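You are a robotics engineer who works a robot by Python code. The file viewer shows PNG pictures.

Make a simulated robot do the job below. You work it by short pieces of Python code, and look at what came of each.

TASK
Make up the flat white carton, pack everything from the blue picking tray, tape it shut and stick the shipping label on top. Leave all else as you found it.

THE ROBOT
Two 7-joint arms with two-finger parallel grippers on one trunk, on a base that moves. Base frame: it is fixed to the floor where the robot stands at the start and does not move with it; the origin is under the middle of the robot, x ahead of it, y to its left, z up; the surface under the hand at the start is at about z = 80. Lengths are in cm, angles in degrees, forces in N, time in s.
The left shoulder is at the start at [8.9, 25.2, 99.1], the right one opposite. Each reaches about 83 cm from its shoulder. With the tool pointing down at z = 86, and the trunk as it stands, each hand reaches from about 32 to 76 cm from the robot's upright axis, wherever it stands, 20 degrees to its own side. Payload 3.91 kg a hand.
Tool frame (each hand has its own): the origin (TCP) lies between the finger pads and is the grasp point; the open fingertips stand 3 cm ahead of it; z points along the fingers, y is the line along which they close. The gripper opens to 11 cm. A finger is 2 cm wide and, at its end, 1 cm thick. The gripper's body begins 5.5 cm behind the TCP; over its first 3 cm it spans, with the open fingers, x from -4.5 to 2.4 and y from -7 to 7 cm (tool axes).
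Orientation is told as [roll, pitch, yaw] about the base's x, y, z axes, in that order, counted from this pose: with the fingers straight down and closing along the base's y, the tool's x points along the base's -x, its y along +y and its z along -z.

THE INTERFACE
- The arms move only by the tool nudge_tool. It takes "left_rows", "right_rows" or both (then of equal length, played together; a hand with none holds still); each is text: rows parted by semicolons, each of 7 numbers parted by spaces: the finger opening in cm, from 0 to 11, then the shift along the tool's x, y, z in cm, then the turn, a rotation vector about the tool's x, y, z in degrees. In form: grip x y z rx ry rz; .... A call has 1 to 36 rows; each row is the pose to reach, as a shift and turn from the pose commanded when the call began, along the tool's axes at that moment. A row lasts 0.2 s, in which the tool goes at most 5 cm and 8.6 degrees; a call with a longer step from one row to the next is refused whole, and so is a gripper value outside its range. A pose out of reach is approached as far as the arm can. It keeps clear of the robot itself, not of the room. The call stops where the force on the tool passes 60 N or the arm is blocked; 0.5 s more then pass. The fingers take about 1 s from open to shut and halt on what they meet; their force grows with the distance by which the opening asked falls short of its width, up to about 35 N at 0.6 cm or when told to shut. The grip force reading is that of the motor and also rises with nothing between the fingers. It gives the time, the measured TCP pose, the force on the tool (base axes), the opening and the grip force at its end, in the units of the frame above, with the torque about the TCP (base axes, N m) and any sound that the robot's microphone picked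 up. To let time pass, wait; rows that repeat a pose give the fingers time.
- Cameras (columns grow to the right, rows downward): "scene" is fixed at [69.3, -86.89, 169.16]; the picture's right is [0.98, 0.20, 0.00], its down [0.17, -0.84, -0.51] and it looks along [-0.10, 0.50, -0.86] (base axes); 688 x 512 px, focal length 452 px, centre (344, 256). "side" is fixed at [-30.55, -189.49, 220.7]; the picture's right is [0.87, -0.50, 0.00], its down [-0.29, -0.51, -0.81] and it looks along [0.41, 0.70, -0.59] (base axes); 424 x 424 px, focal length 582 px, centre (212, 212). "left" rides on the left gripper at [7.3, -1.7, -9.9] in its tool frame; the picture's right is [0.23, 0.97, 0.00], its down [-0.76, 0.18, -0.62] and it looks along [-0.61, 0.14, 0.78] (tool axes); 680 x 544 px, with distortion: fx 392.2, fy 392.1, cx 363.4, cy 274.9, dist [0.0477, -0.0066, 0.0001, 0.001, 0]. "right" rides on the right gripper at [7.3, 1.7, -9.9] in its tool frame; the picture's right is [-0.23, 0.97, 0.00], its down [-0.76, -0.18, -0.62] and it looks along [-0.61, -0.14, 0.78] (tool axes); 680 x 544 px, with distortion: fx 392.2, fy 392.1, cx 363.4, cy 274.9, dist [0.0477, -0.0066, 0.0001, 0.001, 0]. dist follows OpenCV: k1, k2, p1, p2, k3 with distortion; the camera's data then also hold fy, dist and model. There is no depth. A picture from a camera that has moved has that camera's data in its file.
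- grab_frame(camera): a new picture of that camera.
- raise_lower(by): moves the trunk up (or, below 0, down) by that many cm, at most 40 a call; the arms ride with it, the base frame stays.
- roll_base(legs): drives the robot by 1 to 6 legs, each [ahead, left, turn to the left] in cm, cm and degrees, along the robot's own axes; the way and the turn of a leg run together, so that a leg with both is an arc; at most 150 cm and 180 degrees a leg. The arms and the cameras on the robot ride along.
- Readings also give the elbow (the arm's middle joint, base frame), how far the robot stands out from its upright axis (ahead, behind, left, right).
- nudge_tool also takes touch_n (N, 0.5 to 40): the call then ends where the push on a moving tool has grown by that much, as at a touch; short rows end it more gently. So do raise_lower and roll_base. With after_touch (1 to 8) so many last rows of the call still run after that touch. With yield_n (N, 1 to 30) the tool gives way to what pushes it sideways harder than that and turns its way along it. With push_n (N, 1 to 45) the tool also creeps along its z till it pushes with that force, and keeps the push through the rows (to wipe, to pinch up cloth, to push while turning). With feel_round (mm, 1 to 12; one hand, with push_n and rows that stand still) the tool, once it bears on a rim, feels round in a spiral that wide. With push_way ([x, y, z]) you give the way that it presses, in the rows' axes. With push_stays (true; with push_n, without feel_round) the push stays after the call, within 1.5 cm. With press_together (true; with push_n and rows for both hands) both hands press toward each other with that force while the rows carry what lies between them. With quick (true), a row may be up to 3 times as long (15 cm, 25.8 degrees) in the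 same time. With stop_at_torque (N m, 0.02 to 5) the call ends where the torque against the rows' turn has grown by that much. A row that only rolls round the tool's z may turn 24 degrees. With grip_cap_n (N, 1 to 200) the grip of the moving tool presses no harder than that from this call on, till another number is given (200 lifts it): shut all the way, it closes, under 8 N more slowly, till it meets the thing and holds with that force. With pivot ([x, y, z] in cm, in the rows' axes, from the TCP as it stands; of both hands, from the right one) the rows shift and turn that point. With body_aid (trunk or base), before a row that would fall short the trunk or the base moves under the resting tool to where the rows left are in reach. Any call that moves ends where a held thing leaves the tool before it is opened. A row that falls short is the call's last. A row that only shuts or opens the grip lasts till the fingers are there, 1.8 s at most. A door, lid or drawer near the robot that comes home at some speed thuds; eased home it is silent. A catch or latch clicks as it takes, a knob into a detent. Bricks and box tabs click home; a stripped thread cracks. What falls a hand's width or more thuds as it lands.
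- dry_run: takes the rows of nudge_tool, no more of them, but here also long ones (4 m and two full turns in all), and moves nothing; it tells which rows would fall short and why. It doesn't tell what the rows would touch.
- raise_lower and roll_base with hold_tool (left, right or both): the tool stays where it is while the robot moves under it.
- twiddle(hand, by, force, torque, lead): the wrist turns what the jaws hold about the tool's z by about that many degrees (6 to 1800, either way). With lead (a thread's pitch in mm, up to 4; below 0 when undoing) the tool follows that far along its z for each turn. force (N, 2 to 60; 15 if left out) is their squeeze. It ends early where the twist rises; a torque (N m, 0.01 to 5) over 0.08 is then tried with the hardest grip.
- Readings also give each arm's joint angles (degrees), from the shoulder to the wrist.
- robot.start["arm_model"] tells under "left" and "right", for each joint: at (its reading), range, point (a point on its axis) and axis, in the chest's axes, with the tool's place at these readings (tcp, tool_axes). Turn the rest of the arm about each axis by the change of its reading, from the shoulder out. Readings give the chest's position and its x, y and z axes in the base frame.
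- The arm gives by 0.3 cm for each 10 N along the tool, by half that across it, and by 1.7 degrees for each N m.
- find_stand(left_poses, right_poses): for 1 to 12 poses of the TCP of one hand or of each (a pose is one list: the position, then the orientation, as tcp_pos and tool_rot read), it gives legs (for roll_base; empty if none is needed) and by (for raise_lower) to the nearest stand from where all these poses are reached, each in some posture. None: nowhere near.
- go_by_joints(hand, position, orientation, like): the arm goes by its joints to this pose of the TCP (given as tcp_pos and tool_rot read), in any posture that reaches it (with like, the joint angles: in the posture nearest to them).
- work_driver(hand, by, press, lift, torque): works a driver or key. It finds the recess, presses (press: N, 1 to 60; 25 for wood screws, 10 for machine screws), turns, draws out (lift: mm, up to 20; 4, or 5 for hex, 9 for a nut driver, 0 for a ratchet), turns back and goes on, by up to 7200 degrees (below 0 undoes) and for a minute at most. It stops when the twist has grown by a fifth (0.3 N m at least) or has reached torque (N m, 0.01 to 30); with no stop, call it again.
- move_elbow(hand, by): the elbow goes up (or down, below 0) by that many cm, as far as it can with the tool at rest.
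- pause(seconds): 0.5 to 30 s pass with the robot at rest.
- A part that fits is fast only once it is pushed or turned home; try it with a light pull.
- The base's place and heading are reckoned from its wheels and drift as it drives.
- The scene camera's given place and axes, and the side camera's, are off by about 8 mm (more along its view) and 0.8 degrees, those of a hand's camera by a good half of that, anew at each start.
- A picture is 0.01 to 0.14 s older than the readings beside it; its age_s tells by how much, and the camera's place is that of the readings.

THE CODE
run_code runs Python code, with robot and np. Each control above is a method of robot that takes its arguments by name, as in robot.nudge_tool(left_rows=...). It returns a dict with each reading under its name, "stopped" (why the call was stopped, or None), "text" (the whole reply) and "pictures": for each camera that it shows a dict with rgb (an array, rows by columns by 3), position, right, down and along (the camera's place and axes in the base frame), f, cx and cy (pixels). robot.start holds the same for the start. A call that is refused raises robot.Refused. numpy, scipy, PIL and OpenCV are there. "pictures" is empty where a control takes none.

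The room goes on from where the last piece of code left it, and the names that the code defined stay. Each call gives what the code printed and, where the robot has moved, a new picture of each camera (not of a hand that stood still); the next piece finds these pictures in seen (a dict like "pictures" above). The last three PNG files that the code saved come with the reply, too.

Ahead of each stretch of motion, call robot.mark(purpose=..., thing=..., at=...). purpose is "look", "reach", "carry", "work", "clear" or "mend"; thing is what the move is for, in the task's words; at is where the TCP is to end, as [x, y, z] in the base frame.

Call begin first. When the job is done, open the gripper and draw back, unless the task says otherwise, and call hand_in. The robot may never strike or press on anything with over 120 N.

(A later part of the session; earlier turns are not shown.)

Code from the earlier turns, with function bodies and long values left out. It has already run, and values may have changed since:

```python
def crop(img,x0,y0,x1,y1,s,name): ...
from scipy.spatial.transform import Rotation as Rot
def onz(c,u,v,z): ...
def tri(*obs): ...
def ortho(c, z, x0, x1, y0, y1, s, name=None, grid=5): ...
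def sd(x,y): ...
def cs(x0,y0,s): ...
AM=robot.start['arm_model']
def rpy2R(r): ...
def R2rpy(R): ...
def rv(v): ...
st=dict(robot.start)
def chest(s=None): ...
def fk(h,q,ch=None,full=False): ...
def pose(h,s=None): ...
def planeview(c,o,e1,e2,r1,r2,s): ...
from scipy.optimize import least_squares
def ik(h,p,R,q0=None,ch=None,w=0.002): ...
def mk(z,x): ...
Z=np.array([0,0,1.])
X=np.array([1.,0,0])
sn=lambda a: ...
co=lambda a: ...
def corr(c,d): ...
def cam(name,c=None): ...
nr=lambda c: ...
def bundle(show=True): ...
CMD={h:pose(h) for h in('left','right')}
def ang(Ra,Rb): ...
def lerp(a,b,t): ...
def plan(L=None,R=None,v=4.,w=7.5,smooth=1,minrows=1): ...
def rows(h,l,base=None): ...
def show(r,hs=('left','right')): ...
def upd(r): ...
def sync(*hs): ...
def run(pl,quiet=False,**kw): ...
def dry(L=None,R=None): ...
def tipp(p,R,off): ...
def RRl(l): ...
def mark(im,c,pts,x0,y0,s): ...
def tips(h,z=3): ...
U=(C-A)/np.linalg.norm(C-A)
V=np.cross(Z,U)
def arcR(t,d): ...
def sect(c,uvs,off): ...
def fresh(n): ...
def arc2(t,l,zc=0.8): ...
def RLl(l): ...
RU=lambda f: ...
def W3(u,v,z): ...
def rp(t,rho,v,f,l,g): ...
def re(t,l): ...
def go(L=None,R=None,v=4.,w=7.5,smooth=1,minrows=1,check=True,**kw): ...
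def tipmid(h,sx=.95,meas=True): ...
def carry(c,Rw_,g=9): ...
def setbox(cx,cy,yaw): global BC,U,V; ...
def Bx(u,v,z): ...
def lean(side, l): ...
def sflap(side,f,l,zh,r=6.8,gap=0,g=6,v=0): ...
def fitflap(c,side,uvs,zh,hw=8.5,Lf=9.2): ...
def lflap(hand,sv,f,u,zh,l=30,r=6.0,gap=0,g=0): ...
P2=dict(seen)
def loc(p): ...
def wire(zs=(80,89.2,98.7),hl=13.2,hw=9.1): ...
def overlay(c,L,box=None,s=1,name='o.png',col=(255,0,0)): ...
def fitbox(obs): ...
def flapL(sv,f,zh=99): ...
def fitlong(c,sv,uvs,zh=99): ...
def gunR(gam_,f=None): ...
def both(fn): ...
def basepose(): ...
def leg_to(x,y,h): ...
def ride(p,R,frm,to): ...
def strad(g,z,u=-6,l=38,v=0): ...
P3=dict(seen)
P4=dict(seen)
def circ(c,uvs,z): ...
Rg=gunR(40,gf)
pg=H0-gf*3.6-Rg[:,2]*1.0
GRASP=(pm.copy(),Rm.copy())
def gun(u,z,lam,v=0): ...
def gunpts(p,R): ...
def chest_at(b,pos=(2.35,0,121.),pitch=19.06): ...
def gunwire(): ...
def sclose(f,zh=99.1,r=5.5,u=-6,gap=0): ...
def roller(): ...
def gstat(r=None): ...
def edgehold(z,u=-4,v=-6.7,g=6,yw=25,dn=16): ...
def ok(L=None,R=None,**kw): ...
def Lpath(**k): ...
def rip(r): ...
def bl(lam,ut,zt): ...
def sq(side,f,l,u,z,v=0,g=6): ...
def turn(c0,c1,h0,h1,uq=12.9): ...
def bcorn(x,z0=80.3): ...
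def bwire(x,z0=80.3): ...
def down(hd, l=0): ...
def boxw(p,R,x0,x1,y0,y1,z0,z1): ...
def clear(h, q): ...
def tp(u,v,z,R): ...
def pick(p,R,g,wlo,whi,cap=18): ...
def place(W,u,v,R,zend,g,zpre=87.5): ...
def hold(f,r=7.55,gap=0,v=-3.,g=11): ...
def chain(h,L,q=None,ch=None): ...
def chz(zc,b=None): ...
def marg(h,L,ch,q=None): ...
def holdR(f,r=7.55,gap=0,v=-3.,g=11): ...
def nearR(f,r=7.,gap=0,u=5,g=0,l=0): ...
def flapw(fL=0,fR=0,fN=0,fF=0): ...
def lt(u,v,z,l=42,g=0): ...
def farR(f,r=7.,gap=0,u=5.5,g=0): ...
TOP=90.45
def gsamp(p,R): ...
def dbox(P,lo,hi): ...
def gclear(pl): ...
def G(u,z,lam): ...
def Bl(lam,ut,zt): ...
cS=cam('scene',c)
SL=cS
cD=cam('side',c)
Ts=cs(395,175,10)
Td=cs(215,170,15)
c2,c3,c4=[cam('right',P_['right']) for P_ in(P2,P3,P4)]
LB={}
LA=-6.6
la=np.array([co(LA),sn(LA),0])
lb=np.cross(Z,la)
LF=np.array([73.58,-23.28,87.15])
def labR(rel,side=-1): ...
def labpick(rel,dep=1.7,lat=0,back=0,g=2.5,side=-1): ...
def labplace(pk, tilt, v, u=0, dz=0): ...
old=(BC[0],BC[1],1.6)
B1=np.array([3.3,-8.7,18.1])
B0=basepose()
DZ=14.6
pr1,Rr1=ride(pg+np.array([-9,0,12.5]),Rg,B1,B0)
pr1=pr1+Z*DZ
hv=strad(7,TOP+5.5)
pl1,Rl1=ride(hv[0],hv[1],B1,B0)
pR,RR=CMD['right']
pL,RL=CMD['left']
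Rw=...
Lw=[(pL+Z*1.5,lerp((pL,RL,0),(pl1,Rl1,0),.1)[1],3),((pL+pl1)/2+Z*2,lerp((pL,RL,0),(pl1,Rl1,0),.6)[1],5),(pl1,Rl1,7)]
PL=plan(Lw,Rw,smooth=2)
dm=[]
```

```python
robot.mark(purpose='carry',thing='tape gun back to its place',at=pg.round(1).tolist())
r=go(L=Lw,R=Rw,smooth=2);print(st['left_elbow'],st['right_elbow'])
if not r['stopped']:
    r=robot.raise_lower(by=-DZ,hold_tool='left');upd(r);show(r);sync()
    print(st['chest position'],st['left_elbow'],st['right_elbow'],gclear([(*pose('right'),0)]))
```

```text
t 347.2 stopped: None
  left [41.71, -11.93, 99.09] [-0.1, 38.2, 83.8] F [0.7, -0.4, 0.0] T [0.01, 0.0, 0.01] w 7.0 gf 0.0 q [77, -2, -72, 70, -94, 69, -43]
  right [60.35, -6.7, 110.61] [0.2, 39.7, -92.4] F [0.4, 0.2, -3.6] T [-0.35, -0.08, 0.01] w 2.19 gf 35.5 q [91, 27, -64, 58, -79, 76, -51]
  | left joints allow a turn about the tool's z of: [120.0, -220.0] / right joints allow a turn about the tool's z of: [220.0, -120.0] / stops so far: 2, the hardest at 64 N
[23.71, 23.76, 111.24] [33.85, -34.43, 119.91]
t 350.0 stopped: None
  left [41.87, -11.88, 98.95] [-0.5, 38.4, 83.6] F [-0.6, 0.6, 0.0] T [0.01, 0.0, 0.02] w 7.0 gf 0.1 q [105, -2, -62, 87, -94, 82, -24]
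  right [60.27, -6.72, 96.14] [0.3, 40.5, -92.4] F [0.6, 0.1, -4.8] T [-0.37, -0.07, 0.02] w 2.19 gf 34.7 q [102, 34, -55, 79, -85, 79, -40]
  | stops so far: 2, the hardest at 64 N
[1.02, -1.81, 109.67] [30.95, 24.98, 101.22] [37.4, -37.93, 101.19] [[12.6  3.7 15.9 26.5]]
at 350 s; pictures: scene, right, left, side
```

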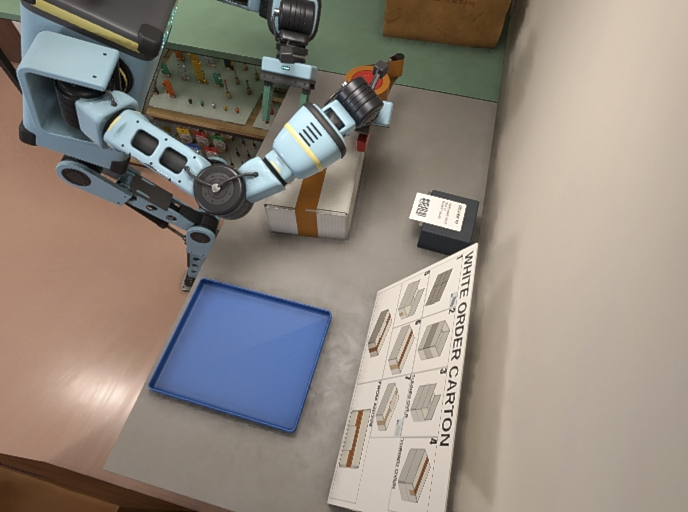

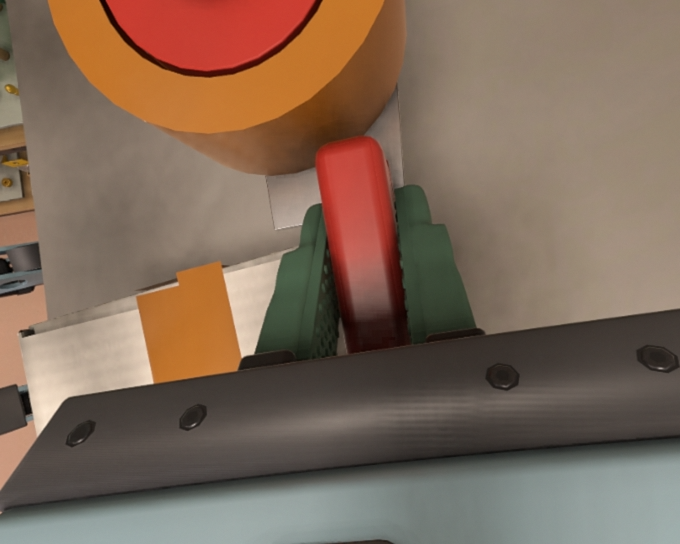

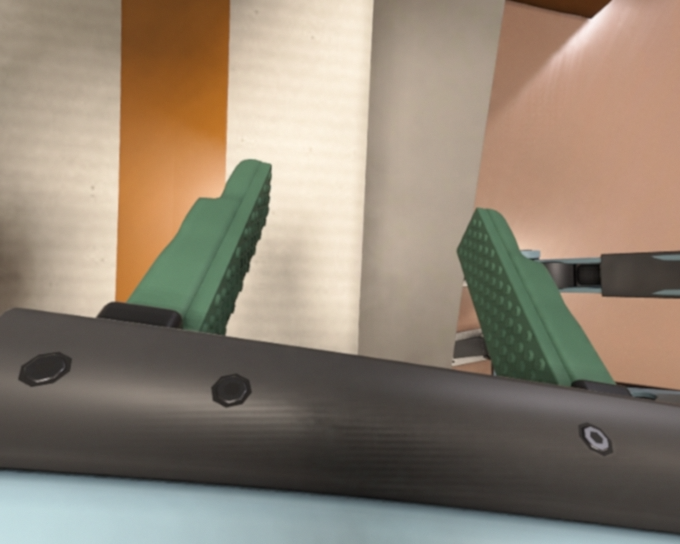

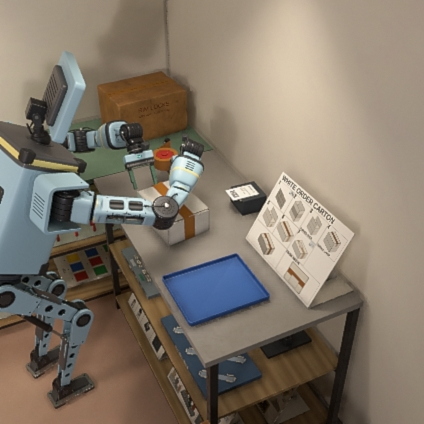

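```python
leg=leg_to(*B1);print(leg)
r=robot.roll_base(legs=[leg]);upd(r);show(r);sync();print(basepose(),st['chest position'],st['left_elbow'],st['right_elbow'])
cL=fresh('left');cR=fresh('right');cS=fresh('scene')
overlay(cL,wire((80,TOP),13.1,9.1)+[(Bx(-13,s_*2.35,TOP),Bx(13,s_*2.35,TOP)) for s_ in(-1,1)],None,1.3,'a.png',(0,255,0))
overlay(cS,gunwire(),(250,20,500,260),4,'b.png',(0,255,0))
q=st['right_joint angles']
for z in (6,0):
    q,e=ik('right',pg+Z*z,Rg,q0=q);print(q.round(),e,fk('right',q,full=True)[2][[3,5]].round(1))
```

```text
[6.176539913669636, -7.4539184597407075, 8.000000000000002]
t 351.7 stopped: None
  left [50.26, -11.02, 98.92] [-0.3, 38.3, 91.5] F [-0.1, -0.1, 0.9] T [0.01, 0.01, 0.0] w 7.0 gf 0.0 q [105, -2, -62, 87, -94, 82, -24]
  right [67.87, -3.34, 95.96] [0.3, 40.2, -84.5] F [0.7, -0.3, -4.0] T [-0.33, -0.1, 0.01] w 2.19 gf 35.4 q [102, 34, -55, 79, -85, 79, -40]
  | stops so far: 2, the hardest at 64 N
[ 3.2  -8.48 17.8 ] [8.55, -6.74, 109.77] [34.34, 24.07, 101.2] [49.51, -37.58, 101.44]
[106.  20. -56.  39. -85.  79. -66.] 0.0021055216412222623 [[ 50.6 -29.  102.2]
 [ 78.2 -15.4 104.2]]
[102.  17. -56.  33. -85.  75. -72.] 0.00038408048482672203 [[ 50.  -27.8 100. ]
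 [ 78.2 -15.4  98.2]]
at 352 s; pictures: scene, right, left, side, a.png, b.png
```

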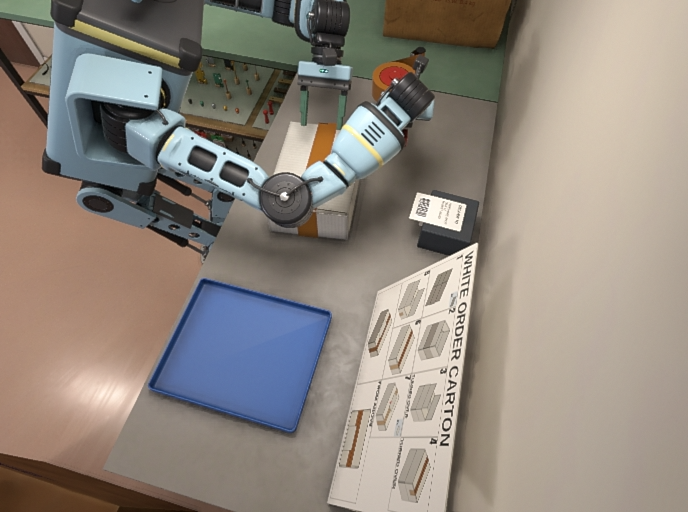

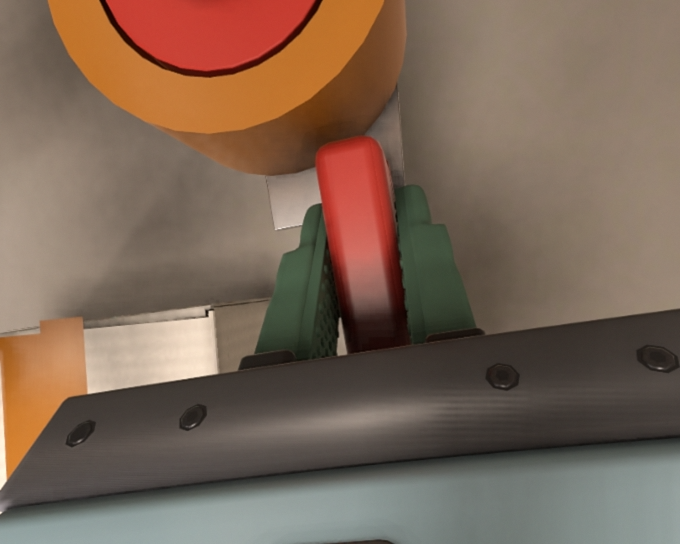

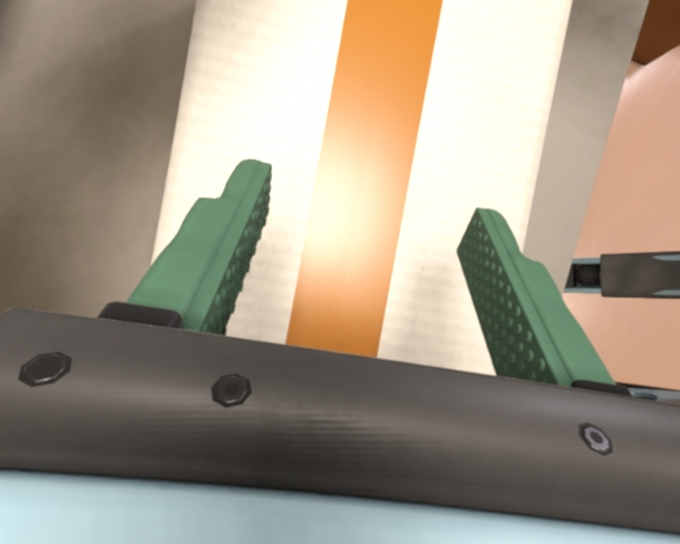

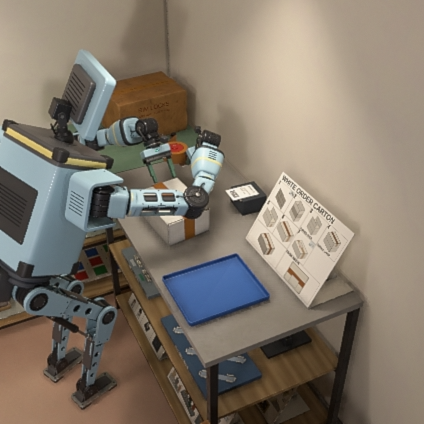

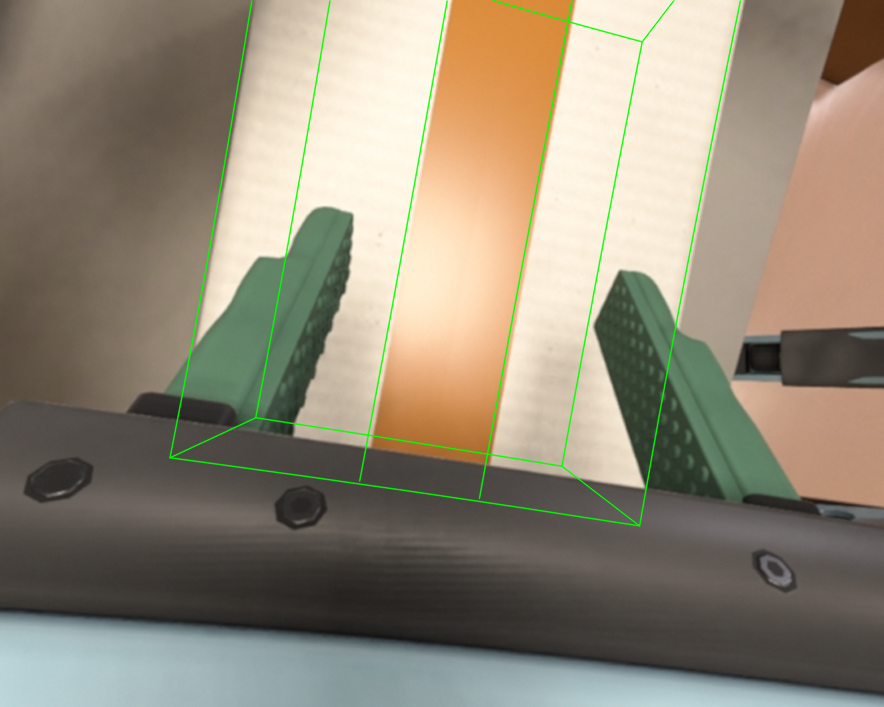

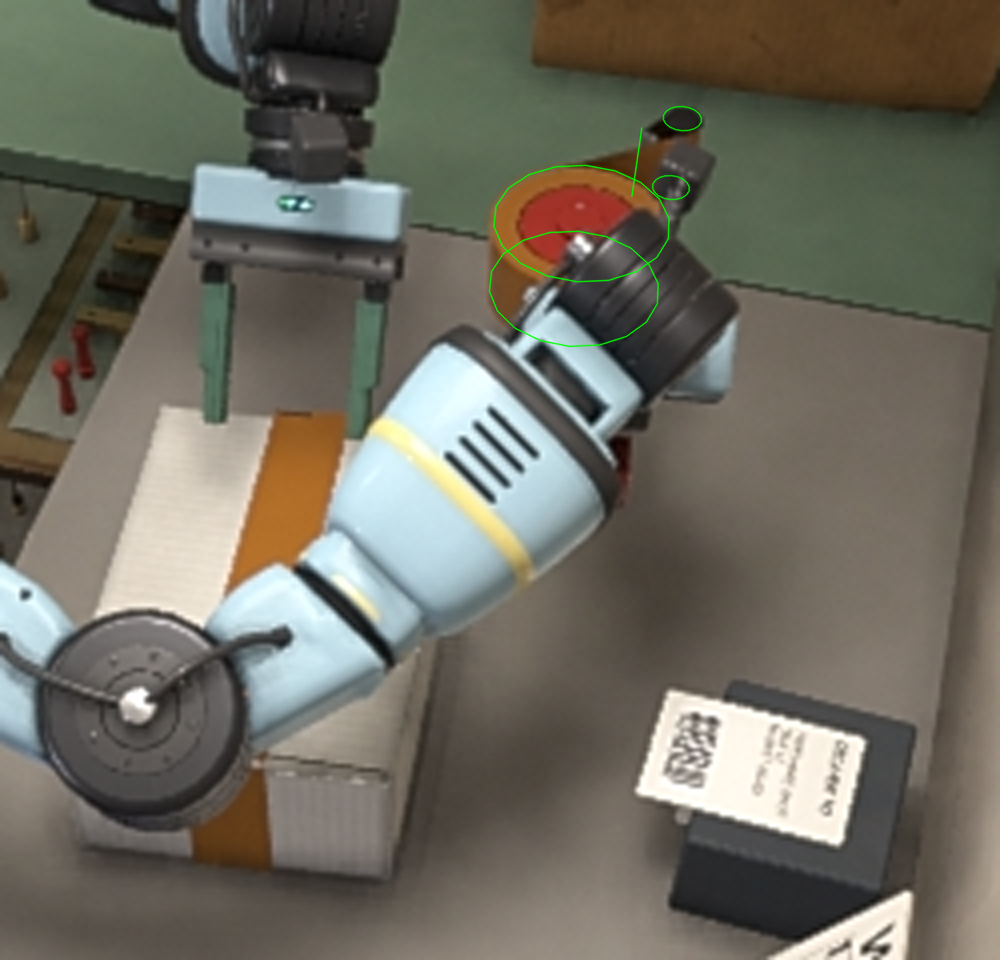

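```python
gp,gR=GRASP
s1=strad(7,TOP+1.2);s2=strad(7,TOP-1.1)
dl=np.array([1.8,14.4,0])
r=go(L=[s1,s2],R=[(gp+np.array([-2.5,0,9]),Rg,0),(gp+Z*6.5,Rg,0)],v=2.6,smooth=0)
if not r['stopped'] and 10<st['left_force'][2]<30:
    off=pose('right')[0]-CMD['right'][0]
    r=go(L=[(s2[0]+dl*.15,s2[1],7),(s2[0]+dl*.85,s2[1],7),(s2[0]+dl,s2[1],7)],R=[(gp-off+Z*5.5,Rg,0),(gp-off+Z*1.7,Rg,0),(gp-off+Z*.9,Rg,0)],v=1.6,smooth=1)
    print(pose('right')[0]-gp,ang(pose('right')[1],gR),st['right_elbow'],st['left_elbow'])
```

```text
[left off by [-0.05  0.01  0.94], 0.8 deg]
t 353.8 stopped: None
  left [50.15, -11.19, 93.24] [-0.1, 38.8, 91.5] F [2.5, 0.2, 19.1] T [-0.23, 0.28, -0.04] w 7.0 gf 0.1 q [99, 0, -65, 88, -97, 77, -26]
  right [76.6, -3.09, 90.23] [0.0, 40.2, -84.5] F [0.7, 0.3, -4.9] T [-0.37, -0.11, -0.01] w 2.19 gf 34.8 q [106, 21, -56, 42, -85, 79, -64]
  | left joints allow a turn about the tool's z of: [140.0, -200.0] / right joints allow a turn about the tool's z of: [230.0, -100.0] / stops so far: 2, the hardest at 64 N
  [left off by [-0.07 -0.45  1.22], 1.4 deg]
t 357.0 stopped: None
  left [51.93, 2.75, 93.52] [-0.2, 39.4, 91.5] F [-0.6, -9.8, 21.7] T [-0.53, 0.34, -0.01] w 7.0 gf 0.1 q [97, 16, -59, 91, -88, 82, -39]
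  right [76.64, -3.08, 84.6] [0.0, 40.2, -84.3] F [0.5, -0.3, -4.5] T [-0.32, -0.14, -0.01] w 2.19 gf 35.4 q [102, 18, -56, 36, -85, 76, -70]
  | left joints allow a turn about the tool's z of: [130.0, -210.0] / right joints allow a turn about the tool's z of: [240.0, -100.0] / stops so far: 2, the hardest at 64 N
[-0.06  0.07  0.94] 0.2236067750451488 [50.23, -28.46, 100.04] [29.56, 33.72, 97.2]
at 357 s; pictures: scene, right, left, side
```

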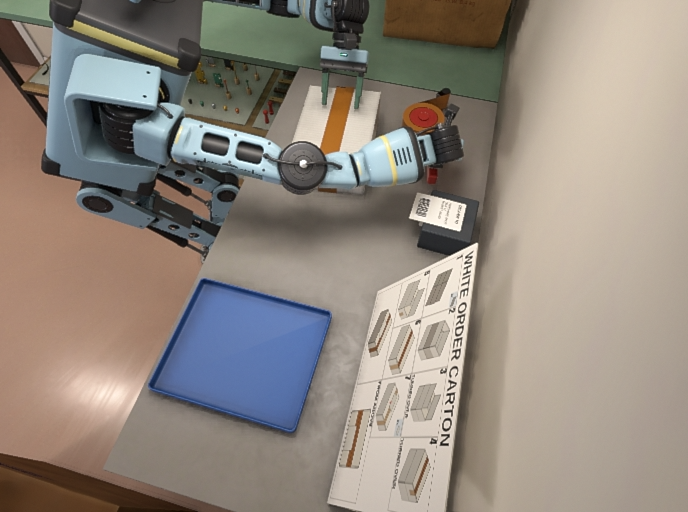

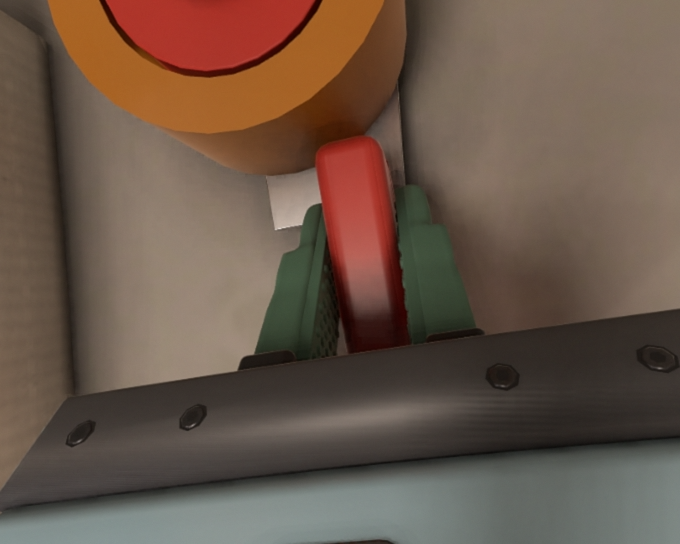

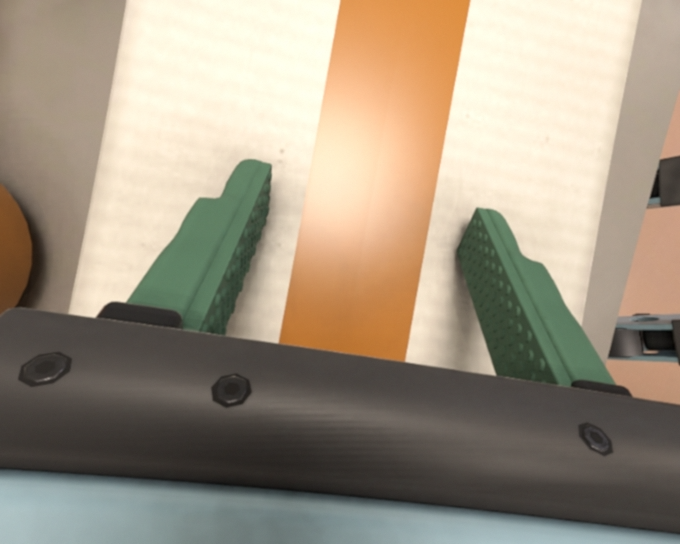

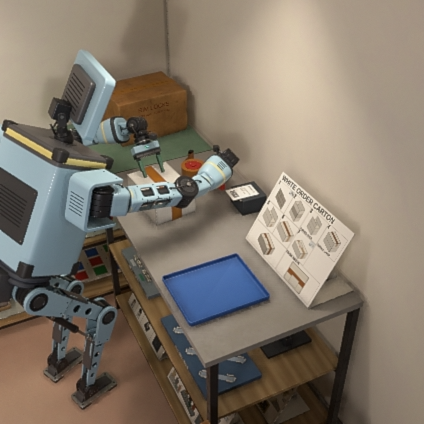

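```python
pR=CMD['right'][0]-Z*.97
r=go(R=[(pR,Rg,0)],v=.35,smooth=0);print(pose('right')[0]-gp)
if st['right_force'][2]>-2.5:
    robot.mark(purpose='clear',thing='tape gun',at=(gp+Z*9).round(1).tolist())
    r=run({'right':[(pR,Rg,5.5)]})
cL=fresh('left')
te=[onz(cL,*q,90.5) for q in[(340,1),(470,1),(281,342),(404,361)]];a_=(te[0]+te[1])/2;b_=(te[2]+te[3])/2;print(a_,b_,np.degrees(np.arctan2(*(a_-b_)[1::-1]))+90)
setbox(52.2,-4.35,1.7)
pre=labpick(15,back=5,g=3)
def aim(hd,dn,roll):
    z=np.array([co(hd)*co(dn),sn(hd)*co(dn),-sn(dn)]);return rv(z*roll)@mk(z,Z)
print(ang(aim(8.4,0,90),pre[1]))
Rw=[(pR+Z*7,Rg,5.5),(np.array([73,-11,99.]),aim(60,45,5),4),(np.array([68,-23,99.5]),aim(25,22,50),3),(pre[0]+Z*5.5,aim(8.4,3,85),3),pre]
q=chain('right',[(str(i),w_) for i,w_ in enumerate(plan(R=Rw,smooth=2)['right'][::3]+[pre,labpick(15)])])
print(ok(R=Rw+[labpick(15)],smooth=2))
```

```text
t 358.1 stopped: None
  right [76.8, -3.13, 83.69] [0.0, 40.2, -84.4] F [0.4, -0.4, -4.4] T [-0.35, -0.09, 0.0] w 2.19 gf 35.3 q [102, 18, -56, 34, -85, 75, -72]
  | right joints allow a turn about the tool's z of: [240.0, -100.0] / stops so far: 2, the hardest at 64 N
[0.1  0.02 0.03]
[51.96 -6.86 90.5 ] [51.63  5.97 90.5 ] 1.5069787797878433
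1.1491004865709501e-14
  right 0 [104, 19, -56, 37, -85, 77, -69] 0.0 [ 50. -29. 101.]
  right 1 [103, 29, -55, 59, -87, 74, -46] 0.0 [ 50. -35. 101.]
  right 2 [99, 42, -52, 84, -97, 68, -13] 0.0 [ 48. -42. 101.]
  right 3 [93, 51, -47, 99, -106, 61, 15] 0.0 [ 45. -48. 100.]
  right 4 [82, 59, -40, 111, -118, 54, 43] 0.0 [ 42. -52.  99.]
  right 5 [69, 62, -29, 120, -135, 53, 72] 0.0 [ 38. -54.  97.]
  right 6 [53, 57, -15, 127, -153, 57, 94] 0.0 [ 35. -54.  92.]
  right 7 [44, -2, 19, 128, -163, 63, 53] 0.02 [ 28. -27.  77.]
  right 8 [37, -13, 22, 123, -162, 41, 56] 0.0 [ 22. -22.  77.]
  right 9 [34, -13, 22, 119, -157, 32, 56] 0.0 [ 20. -23.  76.]
  right 10 [42, -11, 23, 109, -158, 30, 56] 0.0 [ 25. -23.  77.]
every row is in reach
at 358 s; pictures: scene, right, side
```

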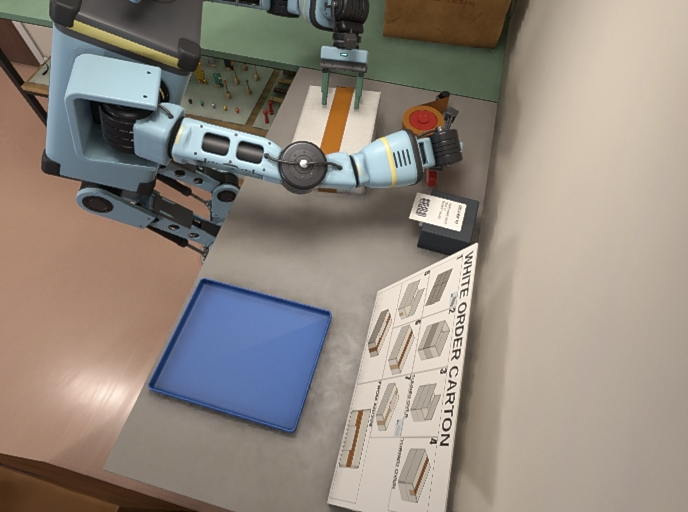

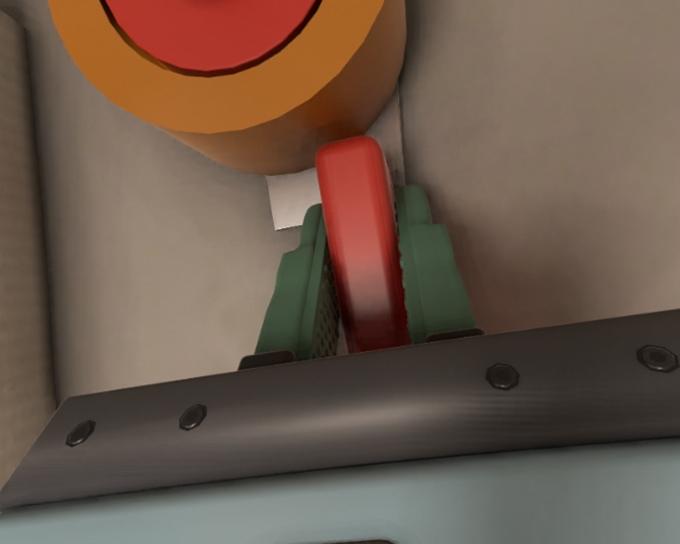

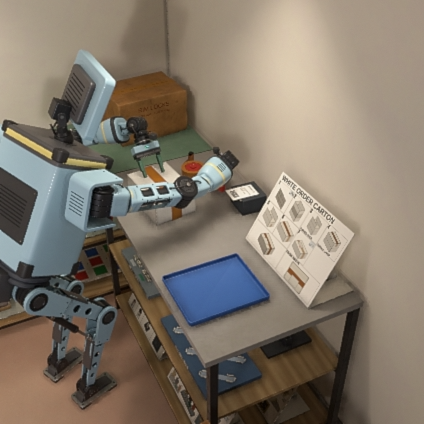

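```python
pR=CMD['right'][0]-Z*.3
r=go(R=[(pR,Rg,0)],v=.3,smooth=0);print(pose('right')[0]-gp)
if st['right_force'][2]>-2.5:
    robot.mark(purpose='clear',thing='tape gun',at=(gp+Z*9).round(1).tolist())
    r=run({'right':[(pR,Rg,5.5)]})
def ike(h,p,R,q0,ez):
    rg=np.array(AM[h]['range'])
    def f(q):
        pp,RR,pts,_=fk(h,q,full=True);return np.r_[pp-p,Rot.from_matrix(RR@R.T).as_rotvec()*30,.05*(pts[3][2]-ez)]
    s=least_squares(f,np.clip(q0,rg[:,0]+1.1,rg[:,1]-1.1),bounds=(rg[:,0]+1,rg[:,1]-1));return s.x,np.linalg.norm(s.fun[:6])
for nm,(p,R,g),q0 in [('hover',(pre[0]+Z*9,pre[1],0),[75,65,-55,115,0,-55,-86]),('pre',pre,[75,65,-55,115,0,-55,-86]),('pick',labpick(15),[75,65,-55,115,0,-55,-86]),('near',labplace(labpick(15),20,-4.5),[75,65,-55,115,-30,45,-86]),('far',labplace(labpick(15),20,4.5),[75,65,-55,115,-30,45,-86])]:
    for ez in (97,104):
        q,e=ike('right',p,R,q0,ez);print(nm,q.round(),round(e,2),fk('right',q,full=True)[2][[3,5]].round().tolist())
d=robot.dry_run(right_rows='5.5 0 0 -1 0 0 0');print(d.keys())
```

```text
[right off by [-0.05  0.22  0.47], 0.6 deg]
t 358.6 stopped: None
  right [76.75, -2.99, 83.69] [0.1, 40.6, -84.2] F [-0.7, -1.0, -1.5] T [-0.29, -0.1, 0.03] w 2.19 gf 35.0 q [102, 17, -56, 33, -85, 75, -72]
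  | right joints allow a turn about the tool's z of: [240.0, -100.0] / stops so far: 2, the hardest at 64 N
[0.05 0.16 0.03]
t 360.2 stopped: None
  right [76.77, -3.09, 83.34] [0.3, 39.9, -84.0] F [0.0, -0.5, 0.5] T [-0.02, 0.02, -0.02] w 5.5 gf 0.0 q [102, 17, -56, 33, -85, 75, -72]
  | right joints allow a turn about the tool's z of: [240.0, -100.0] / stops so far: 2, the hardest at 64 N
hover [ 64.  67. -50. 128. -24. -63.  -1.] 0.0 [[36.0, -56.0, 97.0], [49.0, -27.0, 96.0]]
hover [101.  71. -93. 128. -24. -69.  14.] 0.0 [[39.0, -56.0, 104.0], [49.0, -27.0, 96.0]]
pre [ 73.  65. -75. 119. -39. -66.  17.] 0.0 [[38.0, -55.0, 97.0], [49.0, -27.0, 87.0]]
pre [ 110.   63. -120.  119.  -35.  -76.   32.] 0.0 [[42.0, -53.0, 104.0], [49.0, -27.0, 87.0]]
pick [ 79.  61. -78. 109. -36. -60.  19.] 0.0 [[40.0, -53.0, 97.0], [54.0, -27.0, 87.0]]
pick [ 110.   59. -117.  109.  -32.  -70.   34.] 0.0 [[44.0, -51.0, 104.0], [54.0, -27.0, 87.0]]
near [ 70.  63. -44. 120. -52.  51.  35.] 0.0 [[38.0, -54.0, 97.0], [54.0, -28.0, 101.0]]
near [ 99.  69. -80. 120. -35.  41.  21.] 0.0 [[40.0, -55.0, 104.0], [54.0, -28.0, 101.0]]
far [ 81.  55. -50.  99. -48.  62.  28.] 0.0 [[42.0, -50.0, 97.0], [63.0, -27.0, 101.0]]
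far [105.  61. -82.  99. -29.  52.  15.] 0.0 [[43.0, -51.0, 104.0], [63.0, -27.0, 101.0]]
dict_keys(['stopped', 'text', 'every row is in reach', 'pictures'])
at 360 s; pictures: scene, right, side
```

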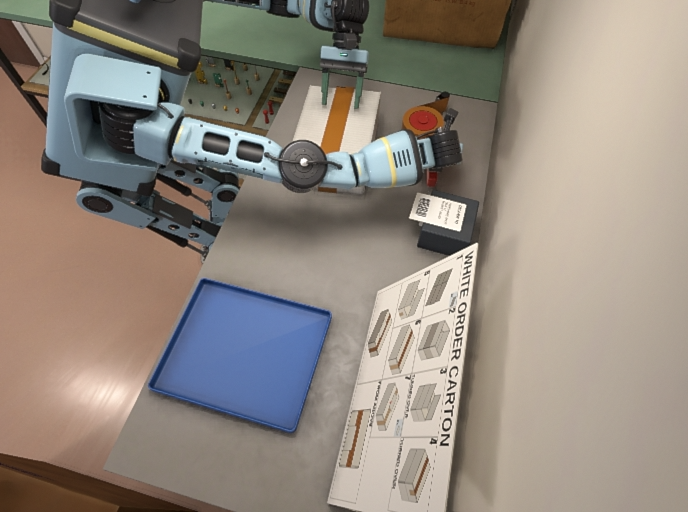

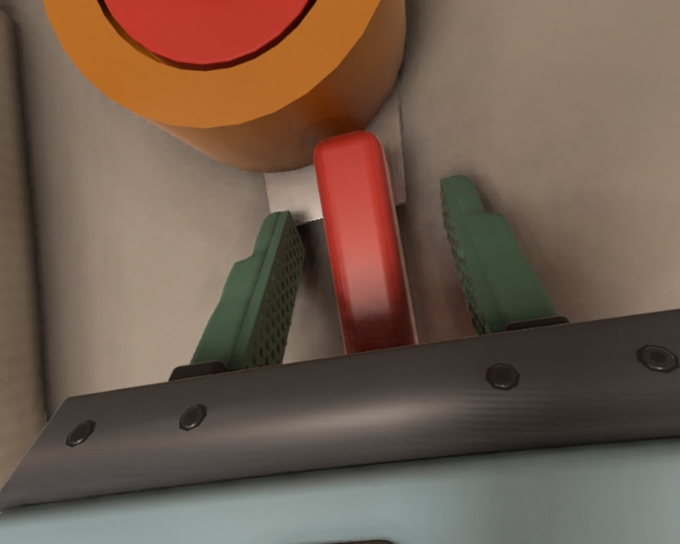

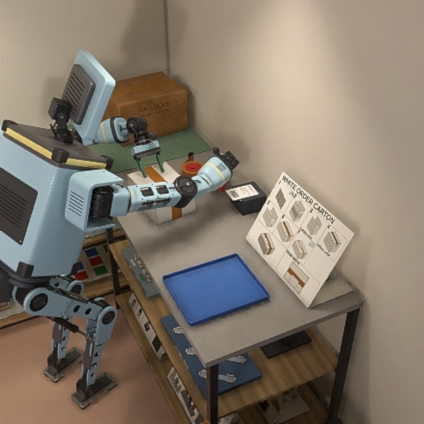

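```python
pR=CMD['right'][0];pL,RL=CMD['left']
lw=strad(3,TOP+5,u=-6.5,v=-4.5)
r=go(L=[(pL+Z*2.5,RL,7),lw],R=[(pR+Z*6,Rg,5.5),(pR+np.array([-1,-3,13.5]),Rg,3)],v=3.5)
hp=pre[0]+Z*7.5
qh,e=ike('right',hp,pre[1],[85,69,-75,128,-24,-66,8],101);print(qh.round(),e)
q0=np.array(st['right_joint angles'])
for t in np.linspace(0,1,11):
    p,R,pts,_=fk('right',q0+(qh-q0)*t,full=True)
    Gp=np.array([p+R@np.array(g) for g in([0,2.5,3],[0,-2.5,3],[2.4,5.5,-5.5],[2.4,-5.5,-5.5],[-2.4,5.5,-5.5],[-2.4,-5.5,-5.5],[10,3.4,-10],[10,0,-10])])
    print(p.round(),Gp[:,2].min().round(1),Gp[:,0].max().round(1),Gp[:,1].min().round(1),pts[[3,5]].round().tolist())
```

```text
t 362.3 stopped: None
  left [47.29, 3.12, 98.47] [-0.3, 38.2, 91.6] F [-0.6, 0.0, 0.0] T [0.0, 0.0, 0.01] w 3.05 gf 0.1 q [101, 20, -56, 102, -85, 86, -29]
  right [75.66, -6.1, 96.75] [-0.1, 40.2, -84.4] F [0.2, 0.1, -0.2] T [0.01, 0.01, -0.02] w 3.03 gf 0.0 q [109, 27, -55, 51, -83, 84, -58]
  | left joints allow a turn about the tool's z of: [140.0, -200.0] / right joints allow a turn about the tool's z of: [230.0, -110.0] / stops so far: 2, the hardest at 64 N
[ 84.  71. -77. 127. -27. -67.  11.] 3.7431668971685624e-14
[76. -6. 97.] 94.5 81.8 -12.1 [[51.0, -33.0, 104.0], [77.0, -18.0, 111.0]]
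[77. -5. 98.] 95.7 82.0 -10.8 [[50.0, -36.0, 103.0], [76.0, -19.0, 110.0]]
[77. -4. 99.] 97.4 81.9 -10.8 [[50.0, -38.0, 102.0], [74.0, -20.0, 108.0]]
[ 77.  -4. 100.] 99.0 81.2 -11.3 [[49.0, -41.0, 101.0], [72.0, -21.0, 106.0]]
[ 77.  -4. 101.] 98.3 80.1 -14.6 [[48.0, -43.0, 101.0], [69.0, -22.0, 104.0]]
[ 76.  -6. 102.] 97.3 79.3 -18.3 [[46.0, -46.0, 100.0], [67.0, -22.0, 102.0]]
[ 75.  -8. 102.] 96.0 78.5 -22.1 [[45.0, -48.0, 100.0], [64.0, -23.0, 100.0]]
[ 74. -11. 101.] 94.5 77.4 -25.9 [[43.0, -50.0, 100.0], [60.0, -24.0, 98.0]]
[ 73. -15.  99.] 92.7 75.8 -29.6 [[42.0, -52.0, 100.0], [57.0, -25.0, 97.0]]
[ 70. -20.  97.] 90.9 73.6 -33.0 [[40.0, -54.0, 100.0], [53.0, -26.0, 95.0]]
[ 67. -25.  95.] 89.2 70.3 -36.0 [[38.0, -56.0, 101.0], [49.0, -27.0, 95.0]]
at 362 s; pictures: scene, right, left, side
```

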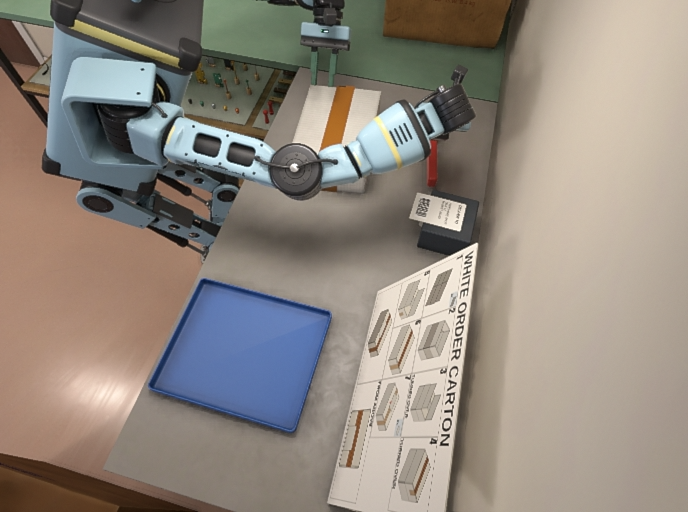

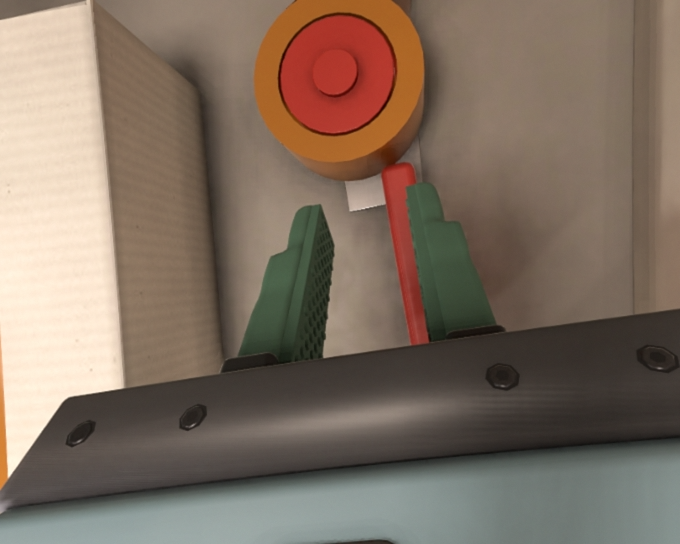

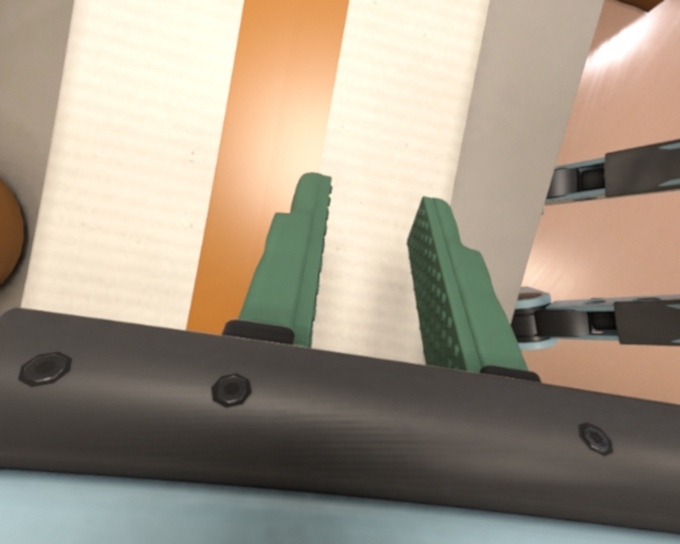

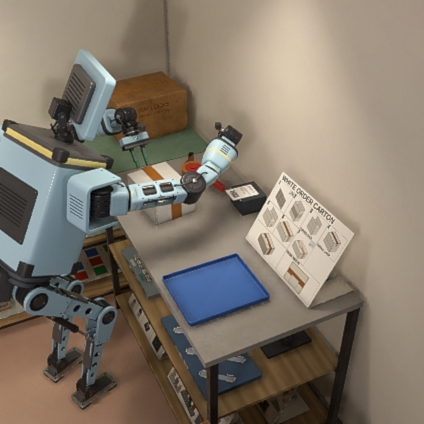

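```python
hp=pre[0]+Z*8.5
qh,e=ike('right',hp,pre[1],qh,102)
robot.mark(purpose='reach',thing='shipping label',at=labpick(15)[0].round(1).tolist())
r=robot.go_by_joints(hand='right',position=hp.tolist(),orientation=R2rpy(pre[1]).tolist(),like=qh.tolist());upd(r);show(r,['right']);sync('right');print(st['right_elbow'],pose('right')[0]-hp,ang(pose('right')[1],pre[1]))
HL1=fresh('right')
def labw(o=LF):
    C=[o+lb*3.8,o-lb*3.8,o-lb*3.8+la*11.4,o+lb*3.8+la*11.4];return [(C[i],C[(i+1)%4]) for i in range(4)]
overlay(HL1,labw(),None,1.5,'a.png',(0,255,0))
```

```text
t 366.8 stopped: None
  right [67.36, -24.68, 95.64] [-90.0, -0.2, 98.4] F [0.0, 0.8, -0.3] T [0.01, 0.01, -0.01] w 3.03 gf 0.1 q [88, 71, -80, 128, -25, -67, 11]
  | stops so far: 2, the hardest at 64 N
[37.97, -55.7, 101.87] [ 0.01 -0.04 -0.01] 0.20000000000000187
at 367 s; pictures: scene, right, side, a.png
```

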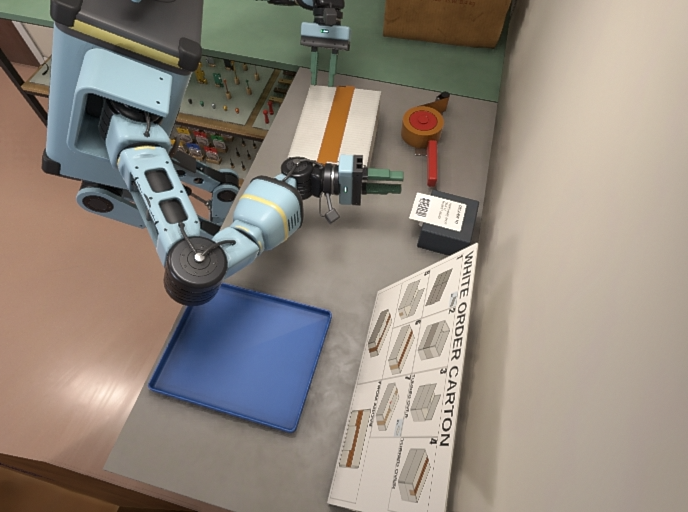

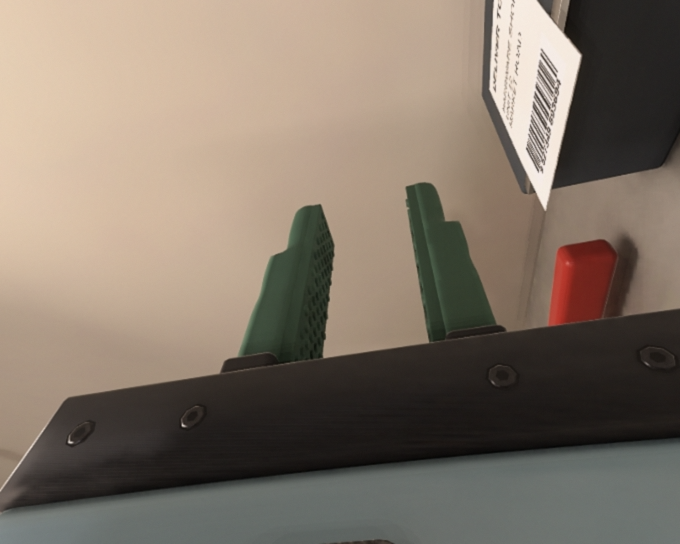

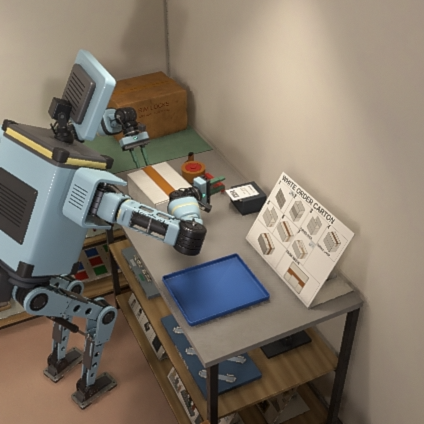

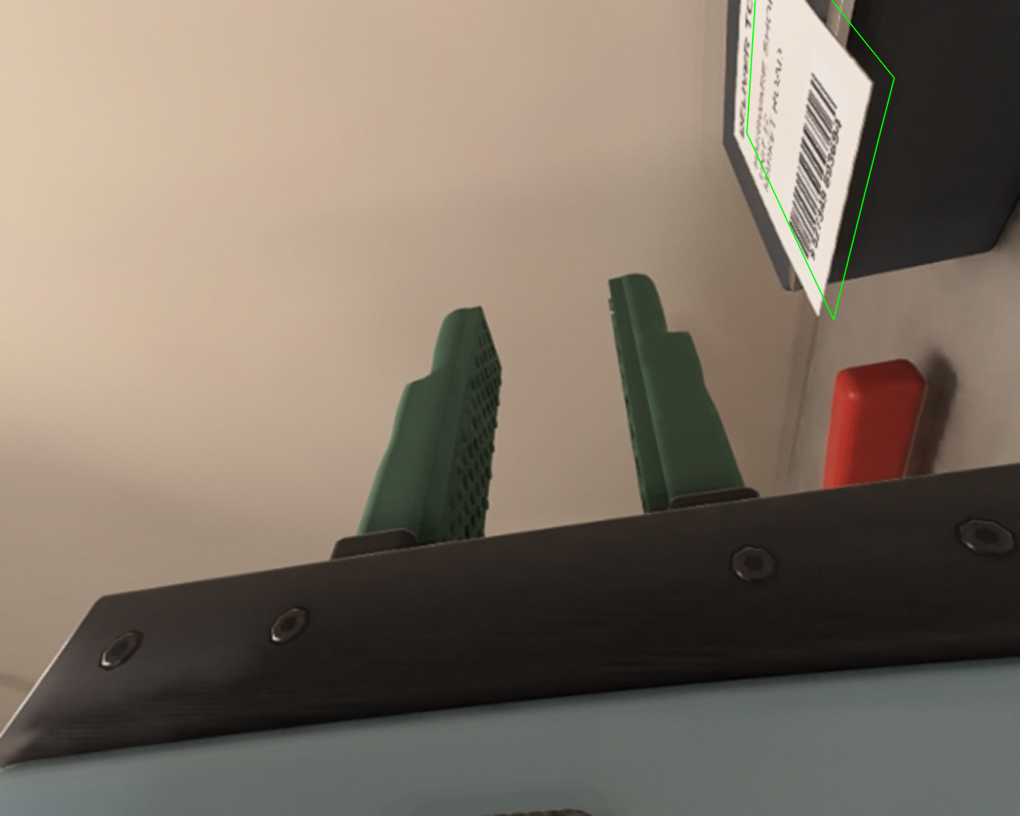

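```python
FL,e1=tri((HL1,546,210),(SL,*Ts(220,174)),(c3,467,80));FR,e2=tri((HL1,581,55),(SL,*Ts(138,435)),(c3,518,170));print(FL,e1,FR,e2)
LF=(FL+FR)/2;print(LF)
p1=labpick(15,back=4,g=2.5)
r=go(R=[(p1[0]+Z*2.5-p1[1][:,2]*.6,p1[1],2.7),p1],v=2.5);print(st['right_elbow'])
HL2=fresh('right');overlay(HL2,labw(LF),None,1.5,'a.png',(0,255,0));crop(HL2['rgb'],270,0,480,260,4,'b.png')
```

```text
[ 73.94 -19.76  87.59] [0.05 0.04 0.07] [ 73.07 -27.13  87.52] [0.1  0.21 0.12]
[ 73.51 -23.45  87.56]
t 368.3 stopped: None
  right [68.1, -24.61, 87.59] [-90.1, 0.4, 98.4] F [-0.3, -0.3, -1.2] T [-0.02, -0.01, 0.03] w 2.5 gf 0.1 q [79, 66, -82, 118, -38, -66, 19]
  | right joints allow a turn about the tool's z of: [290.0, -210.0] / stops so far: 2, the hardest at 64 N
[38.64, -54.38, 98.29]
at 368 s; pictures: scene, right, side, a.png, b.png
```

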